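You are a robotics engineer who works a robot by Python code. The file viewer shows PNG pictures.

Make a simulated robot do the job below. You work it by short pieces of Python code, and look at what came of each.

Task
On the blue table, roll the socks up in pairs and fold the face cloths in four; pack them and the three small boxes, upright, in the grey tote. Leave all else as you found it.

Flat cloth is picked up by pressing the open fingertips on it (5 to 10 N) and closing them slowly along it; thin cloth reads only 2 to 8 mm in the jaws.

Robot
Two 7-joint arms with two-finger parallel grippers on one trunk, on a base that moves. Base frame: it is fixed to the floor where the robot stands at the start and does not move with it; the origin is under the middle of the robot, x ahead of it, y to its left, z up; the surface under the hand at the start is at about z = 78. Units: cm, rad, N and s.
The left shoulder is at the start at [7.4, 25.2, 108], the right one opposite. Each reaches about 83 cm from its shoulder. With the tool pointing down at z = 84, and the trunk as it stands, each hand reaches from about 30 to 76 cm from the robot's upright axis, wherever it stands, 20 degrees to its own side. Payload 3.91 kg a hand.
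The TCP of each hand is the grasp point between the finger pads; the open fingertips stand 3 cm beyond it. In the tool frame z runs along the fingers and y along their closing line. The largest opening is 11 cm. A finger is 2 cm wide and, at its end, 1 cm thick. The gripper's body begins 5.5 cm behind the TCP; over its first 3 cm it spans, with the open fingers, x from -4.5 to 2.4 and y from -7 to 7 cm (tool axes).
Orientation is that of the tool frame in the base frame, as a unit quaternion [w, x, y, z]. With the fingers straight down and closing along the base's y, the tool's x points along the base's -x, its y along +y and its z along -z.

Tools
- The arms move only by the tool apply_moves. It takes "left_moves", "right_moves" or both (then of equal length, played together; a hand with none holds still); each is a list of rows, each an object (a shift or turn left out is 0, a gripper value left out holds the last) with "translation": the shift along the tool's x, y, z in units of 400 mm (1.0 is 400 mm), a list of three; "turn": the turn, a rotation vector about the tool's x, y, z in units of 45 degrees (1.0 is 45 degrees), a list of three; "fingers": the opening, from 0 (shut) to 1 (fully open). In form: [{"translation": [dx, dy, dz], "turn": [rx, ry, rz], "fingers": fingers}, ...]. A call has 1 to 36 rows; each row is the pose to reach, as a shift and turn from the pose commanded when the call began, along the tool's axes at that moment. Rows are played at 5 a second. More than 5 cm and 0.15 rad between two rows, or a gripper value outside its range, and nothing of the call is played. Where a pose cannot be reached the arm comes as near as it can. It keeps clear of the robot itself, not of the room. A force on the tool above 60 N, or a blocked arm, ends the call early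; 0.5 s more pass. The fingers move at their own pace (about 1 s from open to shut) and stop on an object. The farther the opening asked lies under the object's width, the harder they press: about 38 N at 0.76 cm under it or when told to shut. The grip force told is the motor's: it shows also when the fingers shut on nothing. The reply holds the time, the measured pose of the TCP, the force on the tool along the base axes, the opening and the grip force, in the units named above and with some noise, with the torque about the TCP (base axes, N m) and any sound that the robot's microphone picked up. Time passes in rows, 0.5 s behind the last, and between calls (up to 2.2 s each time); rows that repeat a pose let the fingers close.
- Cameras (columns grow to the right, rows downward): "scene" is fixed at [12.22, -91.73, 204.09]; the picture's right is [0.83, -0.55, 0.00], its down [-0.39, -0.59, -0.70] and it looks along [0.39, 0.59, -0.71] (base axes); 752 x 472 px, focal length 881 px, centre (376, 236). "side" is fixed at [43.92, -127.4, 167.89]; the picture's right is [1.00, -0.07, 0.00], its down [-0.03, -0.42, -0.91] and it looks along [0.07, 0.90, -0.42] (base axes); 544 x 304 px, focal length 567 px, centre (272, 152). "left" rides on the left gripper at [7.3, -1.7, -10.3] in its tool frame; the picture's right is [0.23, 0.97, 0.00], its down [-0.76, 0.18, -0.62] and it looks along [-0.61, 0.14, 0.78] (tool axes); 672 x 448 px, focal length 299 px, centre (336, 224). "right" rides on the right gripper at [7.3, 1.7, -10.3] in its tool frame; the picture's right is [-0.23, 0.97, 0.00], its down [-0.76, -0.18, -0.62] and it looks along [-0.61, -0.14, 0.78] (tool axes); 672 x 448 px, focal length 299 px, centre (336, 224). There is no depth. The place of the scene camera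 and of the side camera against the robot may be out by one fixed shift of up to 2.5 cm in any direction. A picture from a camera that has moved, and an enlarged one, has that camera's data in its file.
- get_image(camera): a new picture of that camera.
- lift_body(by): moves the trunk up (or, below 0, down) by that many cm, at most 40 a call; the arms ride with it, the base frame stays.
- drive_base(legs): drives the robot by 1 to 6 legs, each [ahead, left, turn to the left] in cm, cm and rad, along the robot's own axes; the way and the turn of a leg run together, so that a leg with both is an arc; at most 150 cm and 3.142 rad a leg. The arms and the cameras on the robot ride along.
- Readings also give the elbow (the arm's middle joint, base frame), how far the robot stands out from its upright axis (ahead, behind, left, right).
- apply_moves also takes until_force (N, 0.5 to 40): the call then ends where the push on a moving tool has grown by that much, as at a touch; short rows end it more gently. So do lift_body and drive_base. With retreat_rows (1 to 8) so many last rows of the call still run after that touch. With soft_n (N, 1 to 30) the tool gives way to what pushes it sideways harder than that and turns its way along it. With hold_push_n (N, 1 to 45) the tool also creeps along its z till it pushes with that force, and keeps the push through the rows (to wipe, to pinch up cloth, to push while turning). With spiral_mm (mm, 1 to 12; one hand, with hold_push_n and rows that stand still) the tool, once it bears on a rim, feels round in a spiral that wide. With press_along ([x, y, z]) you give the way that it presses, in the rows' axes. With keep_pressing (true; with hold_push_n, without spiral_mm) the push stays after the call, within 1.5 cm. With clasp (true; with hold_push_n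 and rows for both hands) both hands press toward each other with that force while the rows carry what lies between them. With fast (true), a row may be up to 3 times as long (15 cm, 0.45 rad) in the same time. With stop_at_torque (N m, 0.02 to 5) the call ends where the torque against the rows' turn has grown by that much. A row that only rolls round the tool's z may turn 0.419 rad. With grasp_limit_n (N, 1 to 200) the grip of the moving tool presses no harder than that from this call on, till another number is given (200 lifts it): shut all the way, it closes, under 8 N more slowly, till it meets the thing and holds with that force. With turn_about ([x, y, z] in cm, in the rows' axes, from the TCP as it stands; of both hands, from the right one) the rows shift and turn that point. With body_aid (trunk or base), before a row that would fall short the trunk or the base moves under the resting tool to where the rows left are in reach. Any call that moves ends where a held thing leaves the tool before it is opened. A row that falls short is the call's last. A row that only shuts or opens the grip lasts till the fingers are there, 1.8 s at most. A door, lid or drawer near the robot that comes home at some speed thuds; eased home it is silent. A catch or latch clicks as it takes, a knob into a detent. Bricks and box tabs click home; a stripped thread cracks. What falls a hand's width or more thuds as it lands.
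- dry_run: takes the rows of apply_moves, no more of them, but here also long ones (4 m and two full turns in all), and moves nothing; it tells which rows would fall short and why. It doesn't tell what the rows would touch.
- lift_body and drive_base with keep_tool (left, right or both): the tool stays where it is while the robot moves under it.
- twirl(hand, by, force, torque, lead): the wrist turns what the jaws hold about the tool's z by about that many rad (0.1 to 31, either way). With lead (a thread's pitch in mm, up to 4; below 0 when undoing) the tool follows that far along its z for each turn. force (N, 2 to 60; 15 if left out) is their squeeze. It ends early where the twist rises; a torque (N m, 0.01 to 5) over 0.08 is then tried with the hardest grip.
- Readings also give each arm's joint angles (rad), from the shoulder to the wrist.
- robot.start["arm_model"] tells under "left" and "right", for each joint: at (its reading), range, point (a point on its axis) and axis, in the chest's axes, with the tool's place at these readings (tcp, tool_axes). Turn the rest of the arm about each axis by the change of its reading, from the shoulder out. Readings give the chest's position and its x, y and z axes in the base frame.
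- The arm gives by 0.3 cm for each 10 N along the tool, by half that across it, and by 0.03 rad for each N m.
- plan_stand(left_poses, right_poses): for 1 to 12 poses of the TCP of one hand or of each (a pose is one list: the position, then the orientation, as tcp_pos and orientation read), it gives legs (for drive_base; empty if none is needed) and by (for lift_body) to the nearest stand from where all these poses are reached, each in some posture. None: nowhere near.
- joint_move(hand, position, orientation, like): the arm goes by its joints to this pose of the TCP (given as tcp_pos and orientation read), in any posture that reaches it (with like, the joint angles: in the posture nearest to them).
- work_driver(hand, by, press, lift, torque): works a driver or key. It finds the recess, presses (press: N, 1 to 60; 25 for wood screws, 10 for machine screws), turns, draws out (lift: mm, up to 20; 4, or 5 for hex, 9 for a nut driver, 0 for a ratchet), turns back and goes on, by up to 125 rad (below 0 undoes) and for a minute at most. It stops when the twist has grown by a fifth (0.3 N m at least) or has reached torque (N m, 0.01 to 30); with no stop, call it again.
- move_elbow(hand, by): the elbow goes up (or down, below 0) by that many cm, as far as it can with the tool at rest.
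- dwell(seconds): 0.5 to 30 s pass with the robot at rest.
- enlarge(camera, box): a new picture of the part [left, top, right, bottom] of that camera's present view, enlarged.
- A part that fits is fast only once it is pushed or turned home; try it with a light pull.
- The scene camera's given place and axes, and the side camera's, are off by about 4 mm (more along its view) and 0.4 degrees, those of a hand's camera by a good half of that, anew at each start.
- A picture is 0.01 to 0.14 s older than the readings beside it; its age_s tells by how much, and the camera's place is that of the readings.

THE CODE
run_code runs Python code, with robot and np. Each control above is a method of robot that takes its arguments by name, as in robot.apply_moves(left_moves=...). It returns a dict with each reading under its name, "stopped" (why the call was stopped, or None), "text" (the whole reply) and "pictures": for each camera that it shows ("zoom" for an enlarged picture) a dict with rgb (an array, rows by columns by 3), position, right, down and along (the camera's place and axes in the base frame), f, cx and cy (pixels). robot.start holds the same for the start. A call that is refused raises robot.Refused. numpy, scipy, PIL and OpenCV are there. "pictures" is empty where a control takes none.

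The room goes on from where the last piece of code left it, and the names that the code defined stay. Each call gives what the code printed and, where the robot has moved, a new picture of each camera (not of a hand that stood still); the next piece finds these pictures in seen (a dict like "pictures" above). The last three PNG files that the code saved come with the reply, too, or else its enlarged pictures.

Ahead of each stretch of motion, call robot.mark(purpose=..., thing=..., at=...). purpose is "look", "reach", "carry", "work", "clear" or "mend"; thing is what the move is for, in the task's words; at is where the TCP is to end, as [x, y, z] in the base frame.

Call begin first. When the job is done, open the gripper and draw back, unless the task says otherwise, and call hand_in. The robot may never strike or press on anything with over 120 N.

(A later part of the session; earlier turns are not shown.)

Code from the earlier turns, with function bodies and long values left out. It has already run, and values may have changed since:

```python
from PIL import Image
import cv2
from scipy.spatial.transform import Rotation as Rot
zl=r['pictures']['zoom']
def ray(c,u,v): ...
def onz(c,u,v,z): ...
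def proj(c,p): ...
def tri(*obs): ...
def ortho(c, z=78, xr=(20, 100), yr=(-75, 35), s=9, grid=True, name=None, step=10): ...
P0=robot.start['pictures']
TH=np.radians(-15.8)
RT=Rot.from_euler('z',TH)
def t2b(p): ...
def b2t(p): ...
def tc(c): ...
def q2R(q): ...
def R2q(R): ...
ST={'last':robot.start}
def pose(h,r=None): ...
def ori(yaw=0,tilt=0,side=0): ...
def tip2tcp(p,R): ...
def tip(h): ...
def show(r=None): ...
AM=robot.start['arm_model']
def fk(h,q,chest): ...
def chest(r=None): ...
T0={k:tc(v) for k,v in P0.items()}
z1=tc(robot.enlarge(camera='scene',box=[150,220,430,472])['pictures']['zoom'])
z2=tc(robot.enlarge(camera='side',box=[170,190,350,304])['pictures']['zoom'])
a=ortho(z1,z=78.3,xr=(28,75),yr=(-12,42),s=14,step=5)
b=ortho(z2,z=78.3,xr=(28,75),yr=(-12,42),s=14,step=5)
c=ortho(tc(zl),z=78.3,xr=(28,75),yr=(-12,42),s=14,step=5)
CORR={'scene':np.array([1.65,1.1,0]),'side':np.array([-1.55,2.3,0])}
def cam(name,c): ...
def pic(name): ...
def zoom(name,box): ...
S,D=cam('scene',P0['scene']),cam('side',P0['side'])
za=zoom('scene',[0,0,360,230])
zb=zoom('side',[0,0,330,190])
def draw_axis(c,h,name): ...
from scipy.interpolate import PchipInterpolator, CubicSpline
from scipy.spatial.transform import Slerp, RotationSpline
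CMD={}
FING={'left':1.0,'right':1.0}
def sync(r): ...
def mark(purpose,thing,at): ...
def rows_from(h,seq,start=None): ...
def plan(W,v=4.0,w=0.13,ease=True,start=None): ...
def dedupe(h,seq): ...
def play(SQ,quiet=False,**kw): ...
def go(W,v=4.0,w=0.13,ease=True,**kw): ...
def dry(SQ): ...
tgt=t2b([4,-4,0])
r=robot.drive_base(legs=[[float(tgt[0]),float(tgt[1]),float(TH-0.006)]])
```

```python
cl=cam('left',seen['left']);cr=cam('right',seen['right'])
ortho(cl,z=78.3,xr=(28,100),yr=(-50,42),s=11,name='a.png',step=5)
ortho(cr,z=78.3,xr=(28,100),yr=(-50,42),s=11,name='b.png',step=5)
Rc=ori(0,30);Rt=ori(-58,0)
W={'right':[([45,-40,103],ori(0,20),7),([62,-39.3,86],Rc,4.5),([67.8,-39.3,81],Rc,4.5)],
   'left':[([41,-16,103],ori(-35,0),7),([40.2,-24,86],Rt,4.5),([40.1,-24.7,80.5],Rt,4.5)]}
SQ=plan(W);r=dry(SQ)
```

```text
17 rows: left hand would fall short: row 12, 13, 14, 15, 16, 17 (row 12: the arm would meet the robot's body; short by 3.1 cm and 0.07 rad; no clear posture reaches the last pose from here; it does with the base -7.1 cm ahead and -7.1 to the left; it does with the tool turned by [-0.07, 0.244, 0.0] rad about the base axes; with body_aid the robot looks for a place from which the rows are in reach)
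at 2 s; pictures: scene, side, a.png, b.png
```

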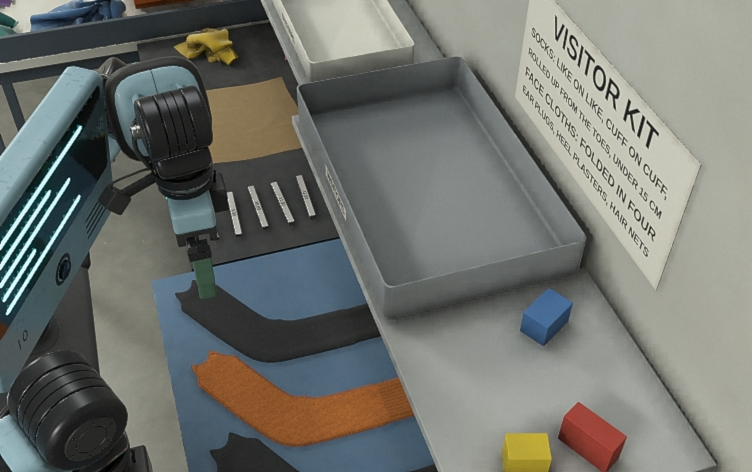

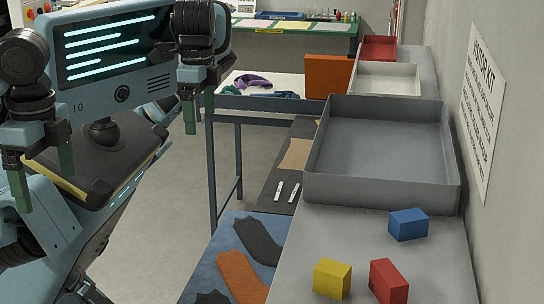

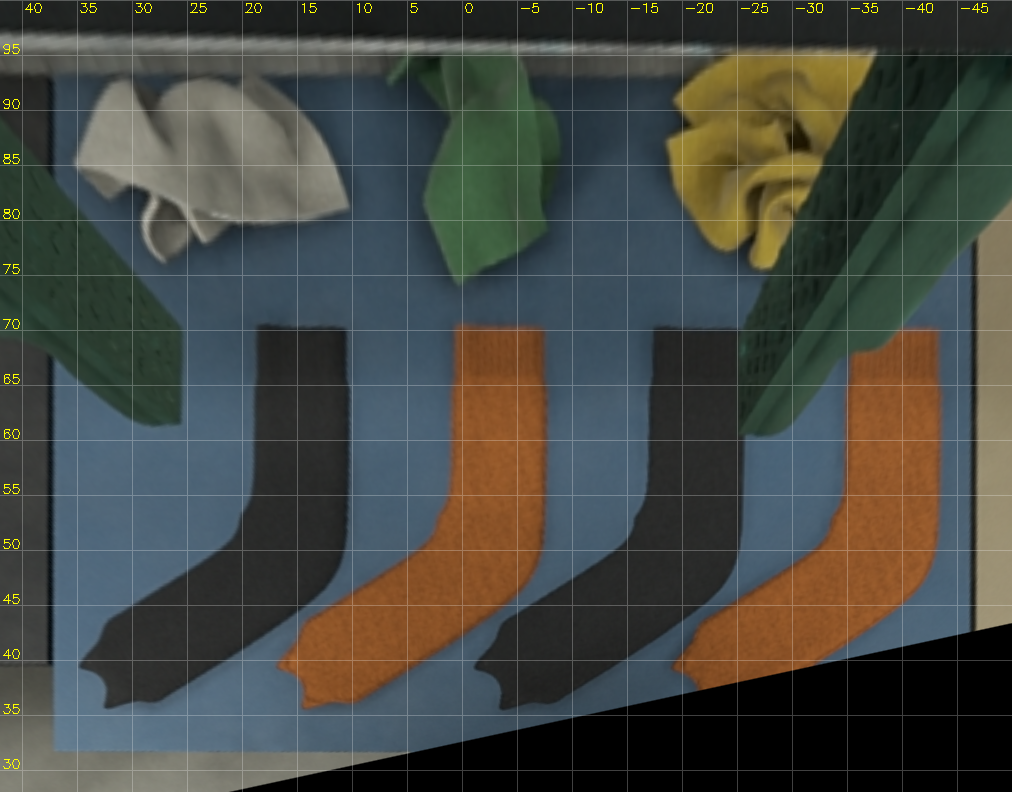

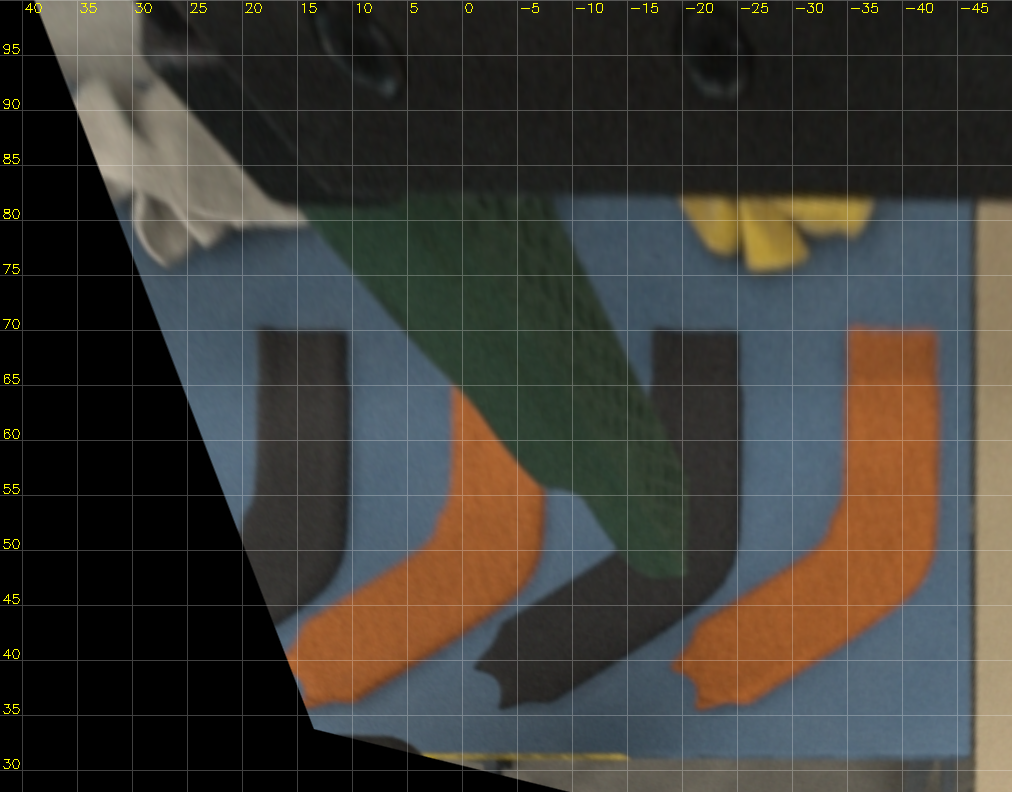

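```python
for yaw,tilt in[(32,-15),(32,-25),(-58,25),(-58,40),(0,-15),(-90,25),(-110,25),(-148,20)]:
    Rt=ori(yaw,tilt)
    W={'right':[([45,-40,103],ori(0,20),7),([62,-39.3,86],Rc,4.5),([67.8,-39.3,78.5],Rc,4.5),([63,-35,92],Rc,4.5),([63,-12,92],Rc,4.5),([67.8,-3.3,79],Rc,4.5)],
   'left':[([44,-14,103],ori(yaw*.6,tilt*.6),7),([41,-23,86],Rt,4.5),([40.1,-24.7,78.3],Rt,4.5),([38,-18,92],Rt,4.5),([38,4,92],Rt,4.5),([40.1,11.3,79],Rt,4.5)]}
    print(yaw,tilt,end=' ');r=dry(plan(W))
```

```text
32 -15 31 rows: right hand would fall short: row 25, 26, 27, 28, 29, 30, 31 (row 25: joint 2 at its end (1 is at the shoulder); short by 1.5 cm and 0.0 rad; another posture of the arm reaches the last pose; with body_aid the robot looks for a place from which the rows are in reach)
32 -25 31 rows: right hand would fall short: row 25, 26, 27, 28, 29, 30, 31 (row 25: joint 2 at its end (1 is at the shoulder); short by 1.5 cm and 0.0 rad; another posture of the arm reaches the last pose; with body_aid the robot looks for a place from which the rows are in reach)
-58 25 31 rows: left hand would fall short: row 26, 27, 28, 29, 30, 31 (row 26: joint 4 at its end (1 is at the shoulder); short by 3.5 cm and 0.0 rad; another posture of the arm reaches the last pose; with body_aid the robot looks for a place from which the rows are in reach)
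right hand would fall short: row 25, 26, 27, 28, 29, 30, 31 (row 25: joint 2 at its end (1 is at the shoulder); short by 1.5 cm and 0.0 rad; another posture of the arm reaches the last pose; with body_aid the robot looks for a place from which the rows are in reach)
-58 40 31 rows: left hand would fall short: row 23, 24, 25, 26, 27, 28, 29, 30, 31 (row 23: joint 4 at its end (1 is at the shoulder); short by 1.1 cm and 0.0 rad; the last pose is in reach with the trunk moved by 5.0 cm; with body_aid the robot looks for a place from which the rows are in reach)
right hand would fall short: row 25, 26, 27, 28, 29, 30, 31 (row 25: joint 2 at its end (1 is at the shoulder); short by 1.5 cm and 0.0 rad; another posture of the arm reaches the last pose; with body_aid the robot looks for a place from which the rows are in reach)
0 -15 31 rows: left hand would fall short: row 13, 14, 15, 16, 17 (row 13: the arm would meet the robot's body; short by 2.1 cm and 0.017 rad; another posture of the arm reaches the last pose; with body_aid the robot looks for a place from which the rows are in reach)
right hand would fall short: row 25, 26, 27, 28, 29, 30, 31 (row 25: joint 2 at its end (1 is at the shoulder); short by 1.5 cm and 0.0 rad; another posture of the arm reaches the last pose; with body_aid the robot looks for a place from which the rows are in reach)
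-90 25 31 rows: left hand would fall short: row 25, 26, 27, 28, 29, 30, 31 (row 25: joint 7 at its end (1 is at the shoulder); short by 0.6 cm and 0.0 rad; another posture of the arm reaches the last pose; with body_aid the robot looks for a place from which the rows are in reach)
right hand would fall short: row 25, 26, 27, 28, 29, 30, 31 (row 25: joint 2 at its end (1 is at the shoulder); short by 1.1 cm and 0.0 rad; another posture of the arm reaches the last pose; with body_aid the robot looks for a place from which the rows are in reach)
-110 25 33 rows: left hand would fall short: row 14, 15, 16, 17, 18, 19, 20, 21, 22, 23, 24, 25, 26, 27, 28, 29, 30, 31, 32, 33 (row 14: joint 7 at its end (1 is at the shoulder); short by 3.2 cm and 0.14 rad; another posture of the arm reaches the last pose; with body_aid the robot looks for a place from which the rows are in reach)
right hand would fall short: row 27, 28, 29, 30, 31, 32, 33 (row 27: joint 2 at its end (1 is at the shoulder); short by 1.6 cm and 0.0 rad; another posture of the arm reaches the last pose; with body_aid the robot looks for a place from which the rows are in reach)
-148 20 38 rows: left hand would fall short: row 12, 13, 14, 15, 16, 17, 18, 19, 20, 21, 22, 23, 24, 25, 26, 27, 28, 29, 30, 31, 32, 33, 34, 35, 36 (row 12: joint 7 at its end (1 is at the shoulder); short by 1.1 cm and 0.07 rad; another posture of the arm reaches the last pose; with body_aid the robot looks for a place from which the rows are in reach)
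right hand would fall short: row 30, 31, 32, 33, 34, 35, 36 (row 30: joint 2 at its end (1 is at the shoulder); short by 1.7 cm and 0.0 rad; another posture of the arm reaches the last pose; with body_aid the robot looks for a place from which the rows are in reach)
at 2 s; pictures: scene, side
```

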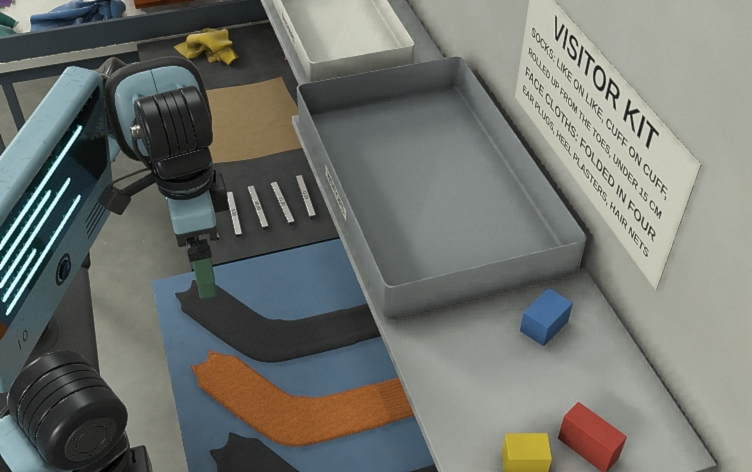

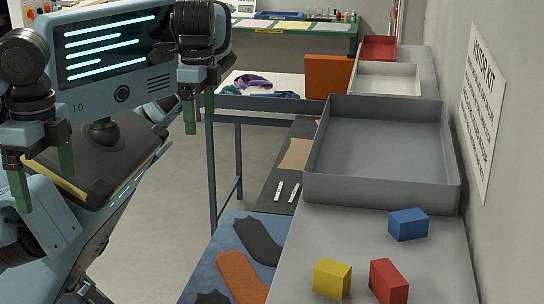

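```python
from scipy.optimize import least_squares
def rodr(a,t):
    K=np.array([[0,-a[2],a[1]],[a[2],0,-a[0]],[-a[1],a[0],0]]);return np.eye(3)+np.sin(t)*K+(1-np.cos(t))*K@K
AMn={h:{k:np.array(v,float) for k,v in AM[h].items()} for h in AM}
def fkm(h,q,ch):
    m=AMn[h];R=np.eye(3);t=np.zeros(3);pts=[];axs=[]
    for i in range(7):
        p=R@m['point'][i]+t;ax=R@m['axis'][i];ax/=np.linalg.norm(ax);pts.append(p);axs.append(ax)
        Ri=rodr(ax,q[i]-m['at'][i]);R=Ri@R;t=Ri@(t-p)+p
    C=ch[1].as_matrix()
    return np.array(pts)@C.T+ch[0],np.array(axs)@C.T,C@(R@m['tcp']+t)+ch[0],C@R@m['tool_axes'].T
def ik(h,p,R,q0,ch=None,it=60):
    ch=ch or chest();q=np.array(q0,float);lo,hi=AMn[h]['range'].T;Rm=R.as_matrix()
    for k in range(it):
        pts,axs,tcp,Rc_=fkm(h,q,ch)
        e=np.r_[p-tcp,20*Rot.from_matrix(Rm@Rc_.T).as_rotvec()]
        if np.linalg.norm(e)<.02: return q,pts
        J=np.c_[np.cross(axs,tcp-pts),20*axs].T
        dq=J.T@np.linalg.solve(J@J.T+4*np.eye(6),e);dq*=min(1,.5/np.abs(dq).max())
        q=np.clip(q+dq,lo,hi)
    return None,None
def postures(h,tp,R,n=150,ch=None,top=8):
    lo,hi=AMn[h]['range'].T;rng=np.random.default_rng(0);out=[]
    for i in range(n):
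        q,pts=ik(h,tip2tcp(tp,R),R,rng.uniform(lo,hi),ch)
        if q is not None: out.append((np.minimum(q-lo,hi-q).min(),q,pts[3]))
    out.sort(key=lambda x:-x[0]);sel=[]
    for o in out:
        if all(np.abs(o[1]-s[1]).max()>.35 for s in sel): sel.append(o)
    for m,q,e in sel[:top]: print('  margin %.2f'%m,q.round(2),'elbow',e.round(0))
    return sel
for nm,h,tp,R in[('R cuff O2','right',[67.8,-39.3,78.5],Rc),('R cuff O1','right',[67.8,-3.3,79],Rc),('R mid','right',[45,-15,79],ori(0,0)),('L toe O2','left',[40.1,-24.7,78.3],ori(32,-20)),('L toe O1','left',[40.1,11.3,78.3],ori(32,-20)),('L mid','left',[45,10,79],ori(0,0))]:
    print(nm);postures(h,tp,R)
```

```text
R cuff O2
  margin 0.88 [ 1.88  0.97 -1.54  1.63  1.05 -1.01  0.8 ] elbow [ 31. -56. 103.]
  margin 0.73 [ 1.42  0.86 -0.88  1.63  0.86 -1.28  0.6 ] elbow [ 30. -54.  94.]
  margin 0.68 [ 2.12  0.95 -1.89  1.63 -2.01  0.88 -2.26] elbow [ 32. -55. 107.]
  margin 0.63 [ 1.79  0.96 -1.43  1.63 -2.12  1.06 -2.37] elbow [ 31. -56. 102.]
  margin 0.56 [ 1.21  0.67 -0.49  1.63  0.67 -1.45  0.41] elbow [ 29. -50.  89.]
  margin 0.51 [ 1.51  0.9  -1.02  1.63 -2.24  1.21 -2.49] elbow [ 30. -54.  96.]
  margin 0.49 [ 2.24  0.91 -2.07  1.63  1.18 -0.8   0.93] elbow [ 33. -55. 109.]
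  margin 0.38 [ 1.11  0.37 -0.11  1.63  0.38 -1.62  0.11] elbow [ 30. -42.  83.]
R cuff O1
  margin 0.52 [ 1.89  0.12 -1.56  1.33 -2.28  1.33 -1.86] elbow [ 43. -31. 101.]
  margin 0.52 [ 1.88  0.11 -1.54  1.33  0.85 -1.34  1.28] elbow [ 43. -31. 100.]
  margin 0.45 [ 2.19  0.05 -2.    1.33  1.19 -1.06  1.47] elbow [ 44. -29. 109.]
  margin 0.43 [ 1.57  0.03 -1.07  1.33  0.45 -1.56  1.  ] elbow [ 40. -28.  92.]
  margin 0.33 [ 2.34 -0.04 -2.24  1.33 -1.76  0.88 -1.61] elbow [ 43. -26. 113.]
  margin 0.26 [ 1.63  0.06 -1.16  1.33 -2.61  1.52 -2.08] elbow [ 41. -29.  93.]
  margin 0.22 [ 2.4  -0.09 -2.35  1.33  1.48 -0.79  1.55] elbow [ 43. -25. 115.]
  margin 0.21 [ 1.32 -0.19 -0.63  1.33  0.   -1.64  0.65] elbow [ 35. -22.  87.]
R mid
  margin 0.45 [ 2.29  0.5  -2.    2.06  1.55 -1.2   1.53] elbow [ 41. -43. 112.]
  margin 0.45 [ 1.94  0.57 -1.6   2.06 -1.76  1.53 -1.65] elbow [ 40. -45. 103.]
  margin 0.37 [ 2.47  0.41 -2.19  2.06 -1.49  1.01 -1.62] elbow [ 41. -41. 117.]
  margin 0.25 [ 1.69  0.54 -1.32  2.06  1.26 -1.75  1.44] elbow [ 38. -45.  96.]
  margin 0.13 [ 1.56  0.51 -1.17  2.06 -1.96  1.88 -1.75] elbow [ 37. -44.  93.]
  margin 0.00 [ 2.77  0.09 -2.57  2.06 -1.11  0.56 -1.79] elbow [ 38. -32. 126.]
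  margin 0.00 [ 2.77  0.09 -2.57  2.06  2.03 -0.56  1.35] elbow [ 38. -31. 126.]
L toe O2
  margin 0.17 [ 1.88 -0.23 -1.58  1.26  1.65 -1.38  2.03] elbow [ 42.  10. 100.]
  margin 0.17 [ 1.9  -0.23 -1.61  1.26 -1.46  1.36 -1.11] elbow [ 42.  10. 101.]
  margin 0.14 [ 1.64 -0.27 -1.3   1.26 -1.82  1.63 -1.13] elbow [39.  9. 94.]
  margin 0.11 [ 2.18 -0.29 -1.94  1.26  2.1  -1.08  1.93] elbow [ 42.   8. 109.]
  margin 0.10 [ 2.21 -0.3  -1.98  1.26 -0.98  1.04 -1.23] elbow [ 42.   8. 110.]
  margin 0.03 [ 1.38 -0.38 -0.99  1.26 -2.22  1.89 -1.25] elbow [34.  6. 89.]
  margin 0.02 [ 1.37 -0.39 -0.97  1.26  0.89 -1.91  1.87] elbow [34.  6. 89.]
L toe O1
  margin 0.41 [ 2.12  0.83 -1.87  2.11  1.77 -1.23  1.76] elbow [ 36.  43. 107.]
  margin 0.41 [ 1.9   0.85 -1.61  2.11 -1.45  1.39 -1.36] elbow [ 35.  44. 103.]
  margin 0.38 [ 1.56  0.82 -1.21  2.11  1.57 -1.63  1.8 ] elbow [33. 43. 96.]
  margin 0.36 [ 2.39  0.73 -2.2   2.11 -1.22  1.01 -1.45] elbow [ 37.  41. 113.]
  margin 0.34 [ 1.52  0.8  -1.16  2.11 -1.59  1.67 -1.35] elbow [33. 43. 95.]
  margin 0.32 [ 2.42  0.71 -2.25  2.11  1.94 -0.98  1.67] elbow [ 37.  40. 114.]
  margin 0.15 [-1.    2.32  1.25  2.11  1.78 -1.22  1.75] elbow [ 36.  43. 108.]
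  margin 0.14 [-0.72  2.43  0.9   2.11  1.94 -0.98  1.67] elbow [ 37.  40. 114.]
L mid
  margin 0.38 [ 2.34  0.63 -2.06  2.13  1.54 -1.17  1.47] elbow [ 39.  38. 113.]
  margin 0.38 [ 2.09  0.7  -1.77  2.13 -1.7   1.4  -1.69] elbow [ 38.  40. 107.]
  margin 0.33 [ 2.49  0.55 -2.24  2.13 -1.53  1.01 -1.67] elbow [ 39.  36. 117.]
  margin 0.21 [ 1.59  0.67 -1.21  2.13 -1.91  1.8  -1.78] elbow [36. 39. 95.]
  margin 0.16 [ 1.54  0.65 -1.14  2.13  1.21 -1.85  1.34] elbow [35. 38. 94.]
  margin 0.12 [-1.03  2.44  1.34  2.13 -1.7   1.38 -1.69] elbow [ 39.  40. 107.]
  margin 0.12 [-1.03  2.44  1.35  2.13  1.44 -1.38  1.45] elbow [ 39.  40. 107.]
  margin 0.00 [ 2.74  0.29 -2.57  2.13 -1.29  0.65 -1.75] elbow [ 39.  28. 125.]
at 2 s; pictures: none, as the robot has not moved
```

```python
q0=np.array(ST['last']['right_joint angles'])
for tp,R in[([50,-40,93],ori(0,22)),([54,-40,89],ori(0,25))]:
    q1,pts=ik('right',tip2tcp(tp,R),R,[1.9,1.1,-1.55,2.0,-2.0,1.1,-2.3]);print(q1.round(2),pts[3].round(0))
    for s in np.linspace(0,1,9):
        pts,axs,tcp,Rm=fkm('right',q0+(q1-q0)*s,chest());print('  tip',(tcp+3*Rm[:,2]).round(0),'wrist',pts[5].round(0),'elb',pts[3].round(0),Rm[:,2].round(2))
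```

```text
[ 2.15  1.36 -1.42  2.24 -1.75  1.47 -2.26] [ 20. -62. 109.]
  tip [ 26. -41. 126.] wrist [ 27. -41. 148.] elb [  2. -50. 133.] [-0. -0. -1.]
  tip [ 28. -47. 122.] wrist [ 26. -48. 144.] elb [  0. -54. 128.] [ 0.07  0.05 -1.  ]
  tip [ 29. -51. 116.] wrist [ 27. -53. 138.] elb [  0. -57. 123.] [ 0.12  0.09 -0.99]
  tip [ 32. -54. 111.] wrist [ 29. -56. 132.] elb [  1. -60. 119.] [ 0.15  0.11 -0.98]
  tip [ 35. -54. 105.] wrist [ 32. -57. 127.] elb [  4. -62. 115.] [ 0.17  0.12 -0.98]
  tip [ 39. -52. 100.] wrist [ 35. -55. 122.] elb [  7. -63. 112.] [ 0.19  0.11 -0.98]
  tip [ 43. -49.  97.] wrist [ 38. -51. 118.] elb [ 11. -63. 109.] [ 0.23  0.08 -0.97]
  tip [ 47. -45.  94.] wrist [ 41. -46. 115.] elb [ 16. -63. 108.] [ 0.29  0.04 -0.96]
  tip [ 50. -40.  93.] wrist [ 42. -40. 113.] elb [ 20. -62. 109.] [ 0.37  0.   -0.93]
[ 2.06  1.3  -1.47  2.16 -1.89  1.33 -2.26] [ 22. -61. 108.]
  tip [ 26. -41. 126.] wrist [ 27. -41. 148.] elb [  2. -50. 133.] [-0. -0. -1.]
  tip [ 28. -47. 122.] wrist [ 27. -49. 143.] elb [  1. -54. 128.] [ 0.08  0.05 -1.  ]
  tip [ 31. -52. 116.] wrist [ 28. -54. 138.] elb [  1. -58. 123.] [ 0.14  0.09 -0.99]
  tip [ 34. -55. 110.] wrist [ 30. -57. 131.] elb [  2. -60. 119.] [ 0.17  0.1  -0.98]
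  tip [ 38. -56. 103.] wrist [ 34. -58. 125.] elb [  5. -62. 115.] [ 0.2   0.1  -0.98]
  tip [ 42. -54.  98.] wrist [ 37. -56. 119.] elb [  9. -63. 111.] [ 0.22  0.08 -0.97]
  tip [ 47. -50.  94.] wrist [ 41. -52. 115.] elb [ 13. -63. 109.] [ 0.27  0.05 -0.96]
  tip [ 51. -46.  91.] wrist [ 43. -46. 112.] elb [ 18. -62. 108.] [ 0.34  0.02 -0.94]
  tip [ 54. -40.  89.] wrist [ 45. -40. 109.] elb [ 22. -61. 108.] [ 0.42  0.   -0.91]
at 2 s; pictures: none, as the robot has not moved
```

```python
def jmove(h,tp,R,like):
    r=robot.joint_move(hand=h,position=t2b(tip2tcp(tp,R)).tolist(),orientation=R2q(RT*R),like=[float(x) for x in like]);ST['last']=r;CMD[h]=pose(h,r);show(r);return r
mark('reach','orange socks',tip2tcp([54,-40,89],ori(0,25)))
jmove('right',[54,-40,89],ori(0,25),q1)
Rt=ori(32,-20)
W={'right':[([57,-39.7,87],ori(0,27),8),([64,-39.3,83],Rc,4.5),([67.8,-39.3,78.5],Rc,4.5),([63,-35,92],Rc,4.5),([63,-12,92],Rc,4.5),([67.8,-3.3,79],Rc,4.5)],
   'left':[([44,-14,103],ori(20,-12),7),([41,-23,86],Rt,4.5),([40.1,-24.7,78.3],Rt,4.5),([38,-18,92],Rt,4.5),([38,4,92],Rt,4.5),([40.1,11.3,79],Rt,4.5)]}
r=dry(plan(W))
```

```text
t 5.6 stopped None
left tcp [ 39.77  -5.91 127.49] tip [ 39.77  -5.91 124.49] z [-0.  0. -1.] y [0.02 1.   0.  ] w 10.99 gf 0.0 F [ 0.1 -0.1 -0.1] elb [ 34.  21. 132.] q [ 2.88  0.09 -1.33  1.28 -0.85  2.01 -1.7 ]
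right tcp [ 52.77 -40.01  91.7 ] tip [ 54.04 -40.    88.98] z [ 0.42  0.   -0.91] y [-0.  1.  0.] w 10.99 gf 0.1 F [0.4 0.1 0.2] elb [ 22. -61. 107.] q [ 1.99  1.3  -1.4   2.15 -1.9   1.34 -2.27]
28 rows: every row is in reach
at 6 s; pictures: scene, right, side
```

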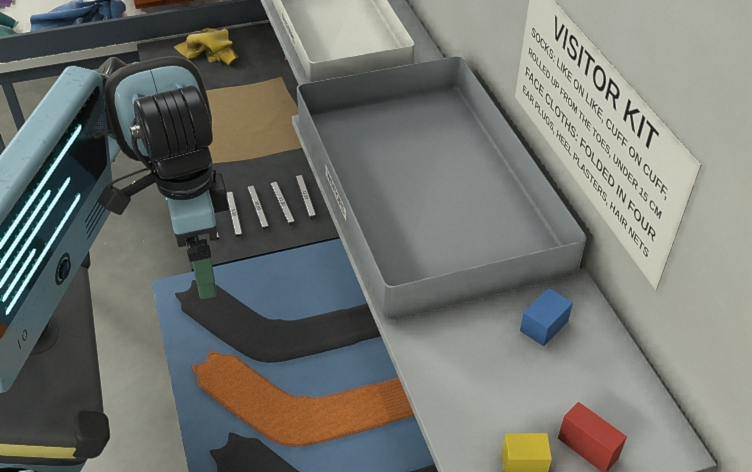

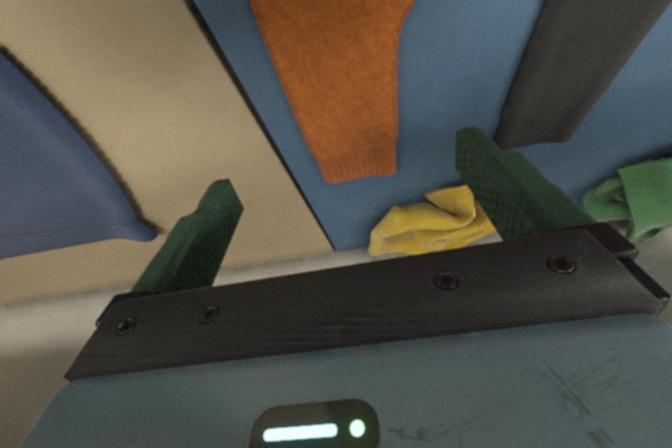

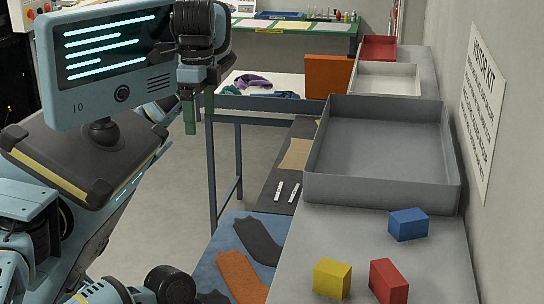

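```python
mark('reach','orange socks',tip2tcp([67.8,-39.2,80.2],Rc))
W={'right':[([57,-39.7,87],ori(0,27),8),([65,-39.3,83],Rc,4.2),([67.8,-39.2,80.2],Rc,4.0)],
   'left':[([44,-14,103],ori(20,-12),7),([41.3,-23.8,86],Rt,4.2),([40.6,-25.3,80.0],Rt,4.0)]}
r=go(W)
```

```text
["left joints allow a turn about the tool's z of: [1.745, -0.175]", "right joints allow a turn about the tool's z of: [6.109, -0.698]"]
t 9.0 stopped None
left tcp [ 41.49 -24.73  82.82] tip [ 40.63 -25.27  80.  ] z [-0.29 -0.18 -0.94] y [-0.53  0.85 -0.  ] w 3.88 gf 0.1 F [ 0.6 -0.3  0.1] elb [ 42.   9. 106.] q [ 2.07 -0.27 -1.75  1.24 -1.24  1.24 -1.15]
right tcp [ 66.26 -39.3   82.83] tip [ 67.76 -39.31  80.23] z [ 0.5  -0.   -0.87] y [ 0.01  1.   -0.  ] w 4.17 gf 0.0 F [ 0.5 -0.1  0.5] elb [ 31. -56. 103.] q [ 1.87  0.97 -1.48  1.64 -2.08  1.07 -2.36]
at 9 s; pictures: scene, right, left, side
```

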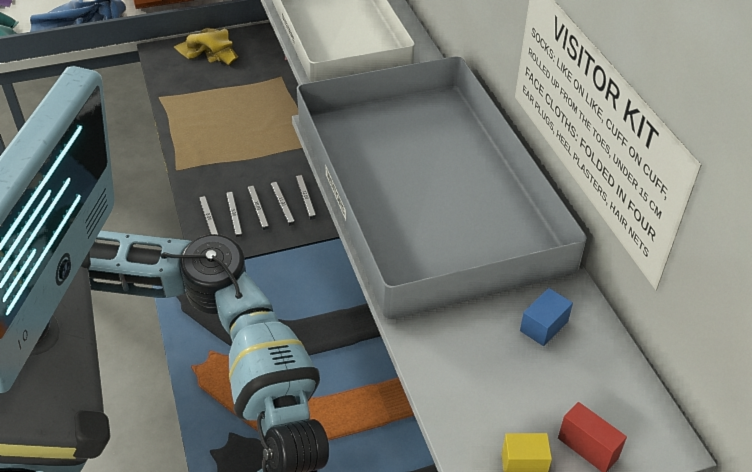

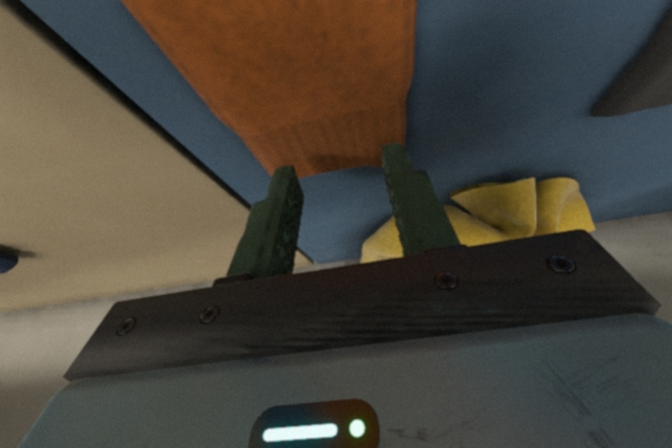

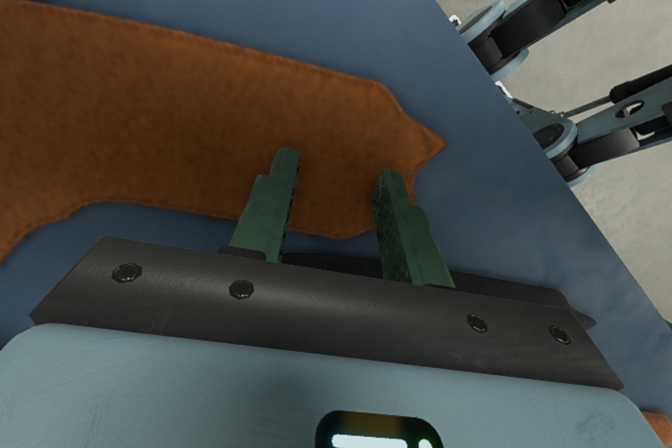

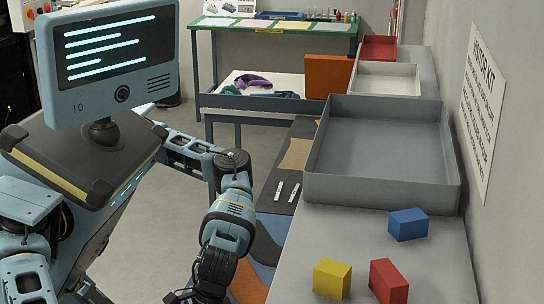

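```python
def still(hs,fs):
    return {h:[(CMD[h][0],CMD[h][1],(f[h] if isinstance(f,dict) else f)) for f in fs] for h in hs}
mark('work','orange socks',tip2tcp([68.5,-39.2,78.8],Rc))
r=play(still(['left','right'],[None]*6),hold_push_n=6)
F=[b2t(r[h+'_wrist_force'])[2] for h in('left','right')];print(F)
if min(F)>3.5:
    r=play(still(['left','right'],[3.5,3,2.5,2,1.5,1,0]),hold_push_n=6)
```

```text
["left joints allow a turn about the tool's z of: [1.745, -0.175]", "right joints allow a turn about the tool's z of: [6.109, -0.698]"]
t 10.7 stopped None
left tcp [ 41.15 -24.98  81.58] tip [ 40.29 -25.52  78.76] z [-0.29 -0.18 -0.94] y [-0.53  0.85 -0.  ] w 3.88 gf 0.1 F [0.7 0.1 0. ] elb [ 42.   8. 105.] q [ 2.05 -0.28 -1.76  1.23 -1.25  1.22 -1.15]
right tcp [ 66.91 -39.33  81.64] tip [ 68.39 -39.34  79.04] z [ 0.5  -0.   -0.87] y [ 0.01  1.   -0.  ] w 4.17 gf 0.1 F [ 0.2 -0.   0.6] elb [ 31. -55. 102.] q [ 1.85  0.95 -1.48  1.6  -2.09  1.05 -2.37]
[np.float64(0.0), np.float64(0.5999999999999999)]
at 11 s; pictures: scene, right, left, side
```

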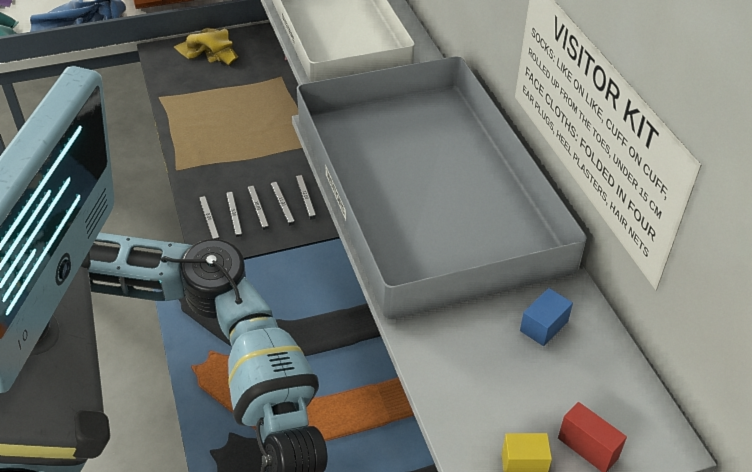

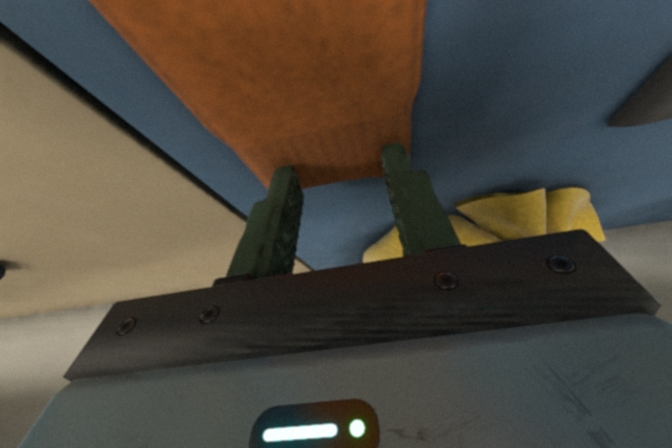

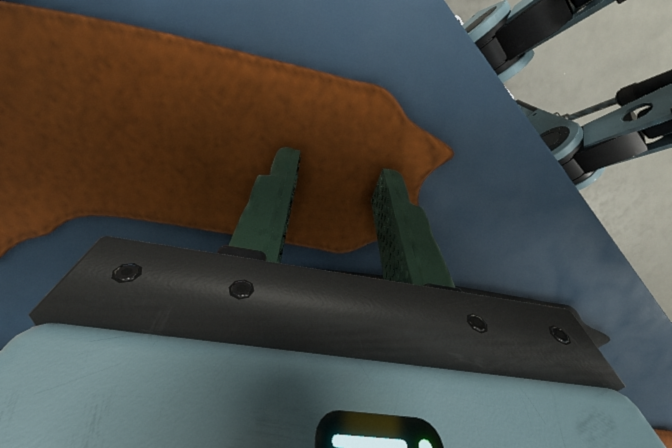

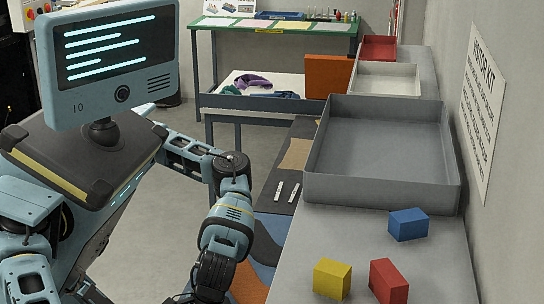

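```python
r=play(still(['left','right'],[None]*5),hold_push_n=6.5)
F=[b2t(r[h+'_wrist_force'])[2] for h in('left','right')];print(F)
if min(F)>3.5:
    r=play(still(['left','right'],[3.5,3,2.5,2,1.5,1,0]),hold_push_n=6.5)
```

```text
["left joints allow a turn about the tool's z of: [1.745, 0.0]", "right joints allow a turn about the tool's z of: [6.109, -0.698]"]
t 12.1 stopped None
left tcp [ 41.   -25.03  81.41] tip [ 40.14 -25.59  78.59] z [-0.28 -0.18 -0.94] y [-0.53  0.85 -0.01] w 3.88 gf 0.1 F [ 1.  -0.1  6.5] elb [ 42.   8. 105.] q [ 2.04 -0.28 -1.77  1.23 -1.26  1.22 -1.14]
right tcp [ 67.3  -39.27  81.24] tip [ 68.79 -39.28  78.64] z [ 0.5  -0.   -0.87] y [ 0.01  1.   -0.  ] w 3.85 gf 0.1 F [-0.6 -0.6  5.2] elb [ 32. -55. 102.] q [ 1.84  0.94 -1.48  1.58 -2.09  1.03 -2.38]
[np.float64(6.499999999999999), np.float64(5.199999999999999)]
["left joints allow a turn about the tool's z of: [1.745, 0.0]", "right joints allow a turn about the tool's z of: [6.109, -0.698]"]
t 24.4 stopped None
left tcp [ 40.92 -25.04  81.4 ] tip [ 40.07 -25.59  78.58] z [-0.28 -0.18 -0.94] y [-0.53  0.85 -0.  ] w 0.35 gf 13.0 F [ 1.4 -0.1  6.4] elb [ 42.   8. 105.] q [ 2.04 -0.28 -1.77  1.23 -1.26  1.22 -1.14]
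right tcp [ 67.42 -39.23  81.24] tip [ 68.94 -39.23  78.65] z [ 0.51 -0.   -0.86] y [ 0.  1. -0.] w 0.38 gf 11.2 F [-0.3  0.2  7.2] elb [ 32. -55. 102.] q [ 1.84  0.94 -1.48  1.58 -2.1   1.03 -2.38]
at 24 s; pictures: scene, right, left, side
```

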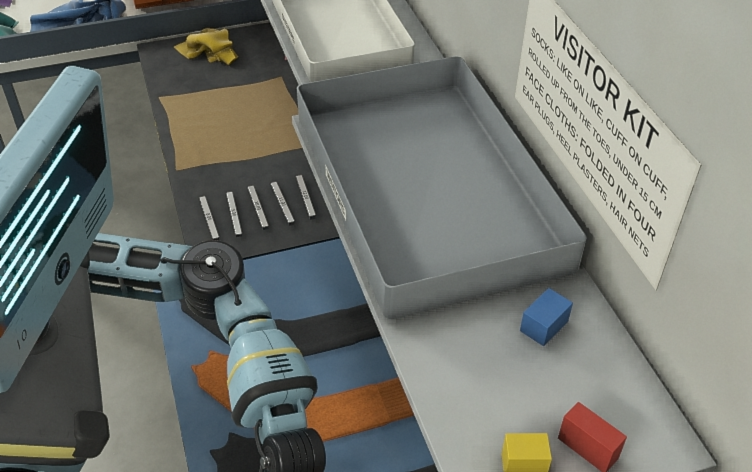

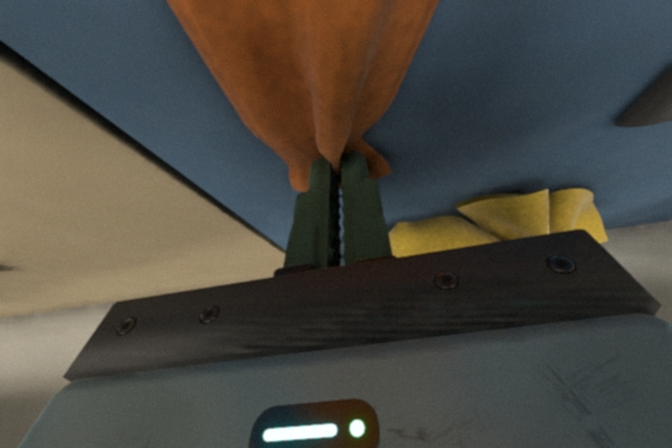

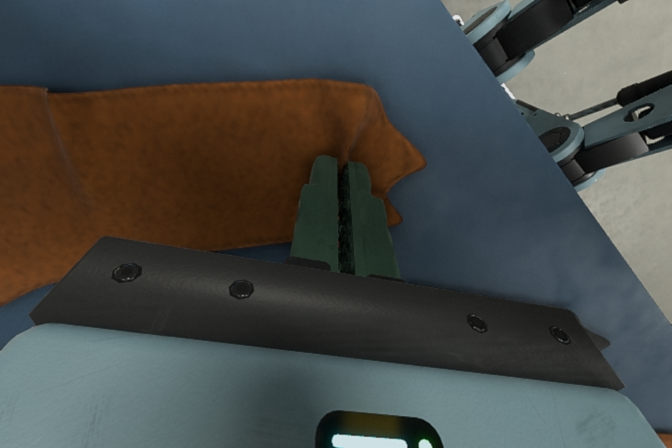

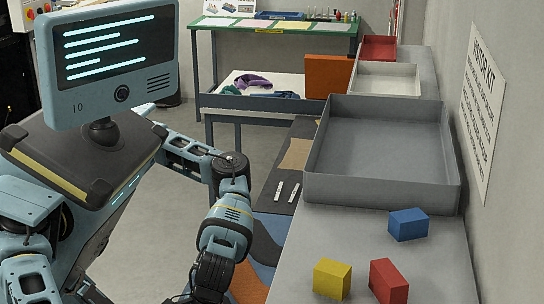

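```python
n_=np.array([.427,.904,0]);Z=np.array([0,0,1.])
FR=np.array([68.9,-3.3,78.9]);FL=np.array([40.1,10.4,78.8])
W={'right':[([67.5,-37.5,84],Rc,0),([65,-29,90.5],Rc,0),(FR-12*n_+11.5*Z+[.5,0,0],Rc,0)],
   'left':[([39.3,-23,84],Rt,0),([37.3,-13.5,90.5],Rt,0),(FL-12*n_+11.5*Z+[1,1,0],Rt,0)]}
SQ=plan(W,v=2.5);r=dry(SQ)
if 'every row' in r['text']:
    mark('carry','orange socks',tip2tcp(FR,Rc));r=play(SQ)
```

```text
15 rows: every row is in reach
["left joints allow a turn about the tool's z of: [2.094, -4.538]", "right joints allow a turn about the tool's z of: [5.411, -1.222]"]
t 28.0 stopped None
left tcp [36.87  1.09 92.72] tip [36.    0.54 89.9 ] z [-0.29 -0.18 -0.94] y [-0.53  0.85 -0.  ] w 0.35 gf 12.7 F [ 0.9 -0.3 -0.1] elb [ 41.  35. 112.] q [ 2.26  0.55 -1.63  2.17 -1.17  1.32 -1.01]
right tcp [ 62.8  -14.14  92.52] tip [ 64.3  -14.15  89.92] z [ 0.5  -0.   -0.87] y [ 0.  1. -0.] w 0.35 gf 11.0 F [-0.1 -0.1  0.2] elb [ 41. -42. 106.] q [ 2.04  0.47 -1.45  1.76 -2.12  1.51 -1.88]
at 28 s; pictures: scene, right, left, side
```

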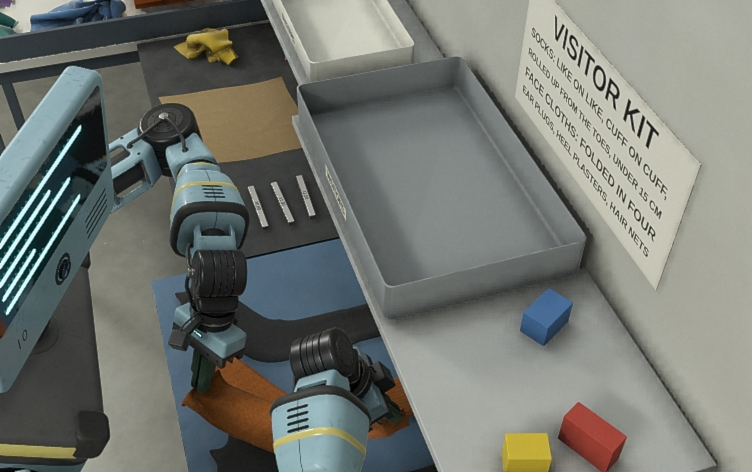

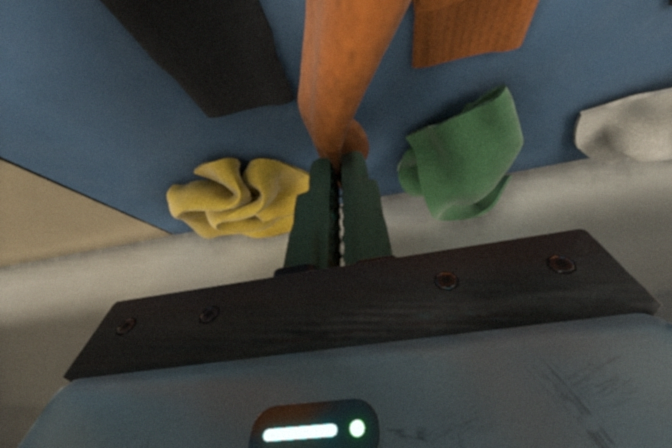

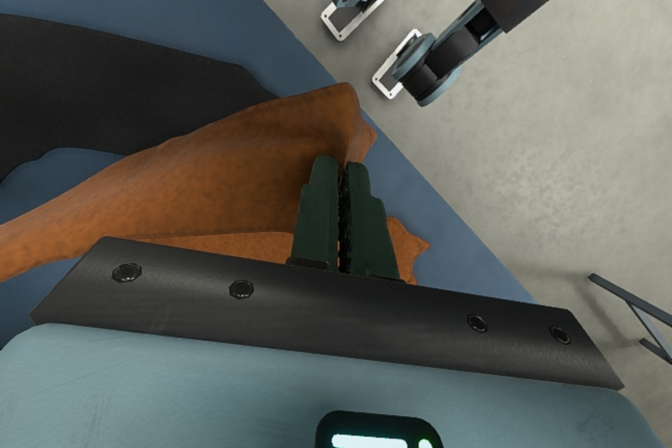

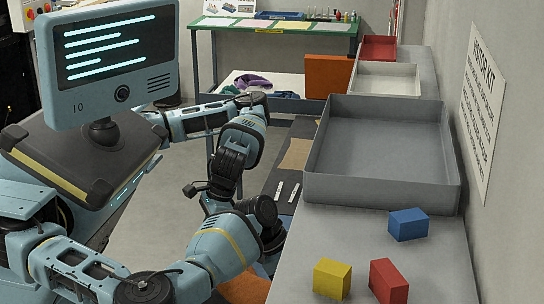

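```python
a=zoom('scene',[140,300,420,472]);b=zoom('side',[150,200,330,304]);c=zoom('right',[230,0,500,180])
```

```text
at 28 s; pictures: 038_zoom.png, 039_zoom.png, 040_zoom.png
```

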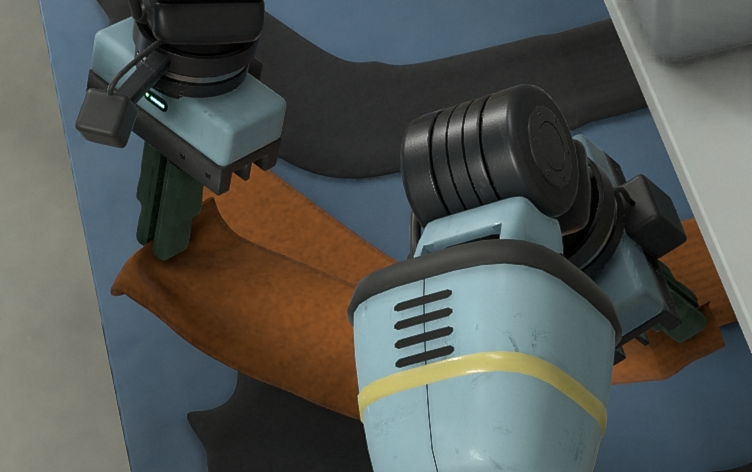

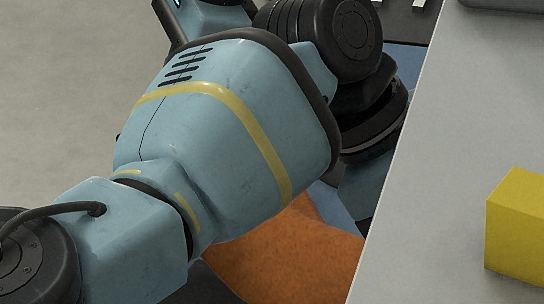

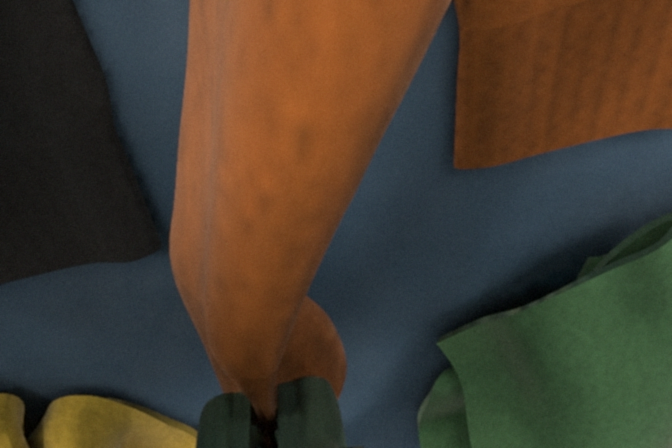

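```python
W={'right':[(FR-7*n_+7.5*Z,Rc,0),(FR-2.5*n_+4*Z,Rc,0),(FR-.2*n_+1.8*Z,Rc,0),(FR+.1*Z,Rc,0)],
   'left':[(FL-7*n_+7.5*Z,Rt,0),(FL-2.5*n_+4*Z,Rt,0),(FL-.2*n_+1.8*Z,Rt,0),(FL+.1*Z,Rt,0)]}
r=go(W,v=1.8)
```

```text
["left joints allow a turn about the tool's z of: [1.571, -4.538]", "right joints allow a turn about the tool's z of: [5.236, -1.222]"]
t 30.9 stopped None
left tcp [40.96 10.86 81.63] tip [40.11 10.32 78.81] z [-0.28 -0.18 -0.94] y [-0.53  0.85 -0.  ] w 0.35 gf 13.3 F [ 1.6 -0.4  5.7] elb [ 36.  43. 106.] q [ 2.07  0.82 -1.79  2.1  -1.39  1.28 -1.35]
right tcp [67.51 -3.34 81.41] tip [69.03 -3.35 78.82] z [ 0.5  -0.   -0.86] y [0. 1. 0.] w 0.35 gf 11.1 F [-0.4 -0.7  7.8] elb [ 43. -30. 101.] q [ 1.9   0.1  -1.57  1.26 -2.27  1.3  -1.88]
at 31 s; pictures: scene, right, left, side
```

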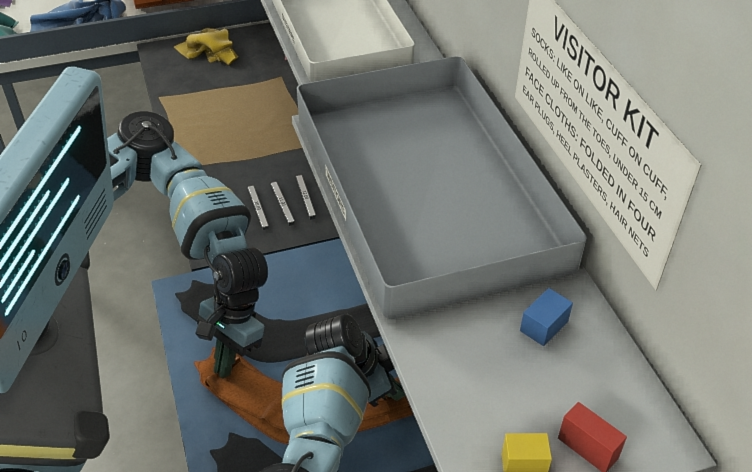

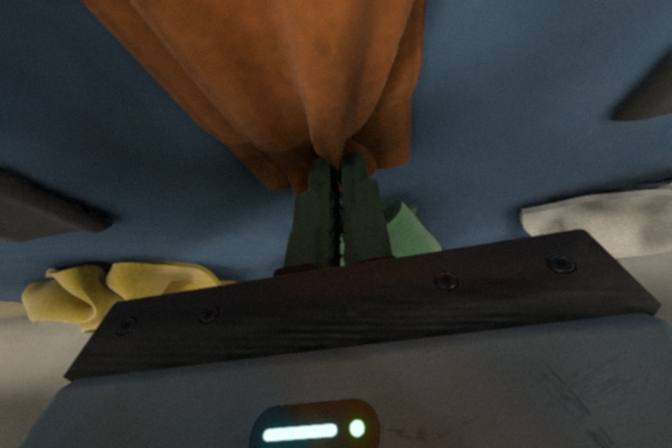

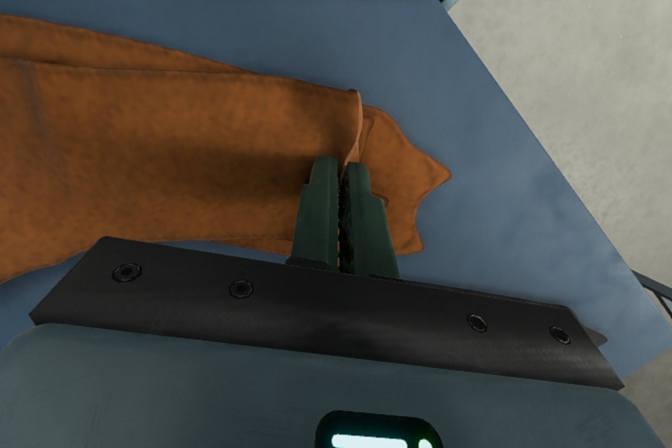

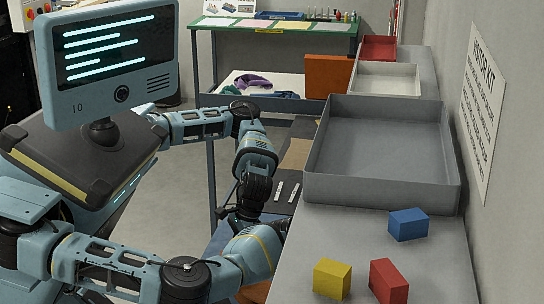

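```python
def ramp(hs,f0,f1,n,dz=0.0):
    return {h:[(CMD[h][0]+Z*dz*(k+1)/n+np.array([0,.03*((k+1)%2),0]),CMD[h][1],(f0+(f1-f0)*(k+1)/n)) for k in range(n)] for h in hs}
mark('clear','orange socks',CMD['right'][0]+[0,0,.15])
r=play(ramp(['left','right'],0.35,4.0,4,dz=.1))
```

```text
["left joints allow a turn about the tool's z of: [1.571, -4.538]", "right joints allow a turn about the tool's z of: [5.236, -1.222]"]
t 34.1 stopped None
left tcp [40.98 10.93 81.62] tip [40.13 10.39 78.8 ] z [-0.28 -0.18 -0.94] y [-0.53  0.85 -0.  ] w 3.92 gf 0.1 F [ 1.2 -0.8  4.7] elb [ 36.  43. 106.] q [ 2.06  0.82 -1.79  2.11 -1.39  1.28 -1.35]
right tcp [67.48 -3.3  81.42] tip [68.98 -3.31 78.82] z [ 0.5  -0.   -0.87] y [0. 1. 0.] w 3.99 gf 0.1 F [ 0.5 -1.2  5.5] elb [ 43. -30. 101.] q [ 1.9   0.09 -1.57  1.26 -2.27  1.3  -1.88]
at 34 s; pictures: scene, right, left, side
```

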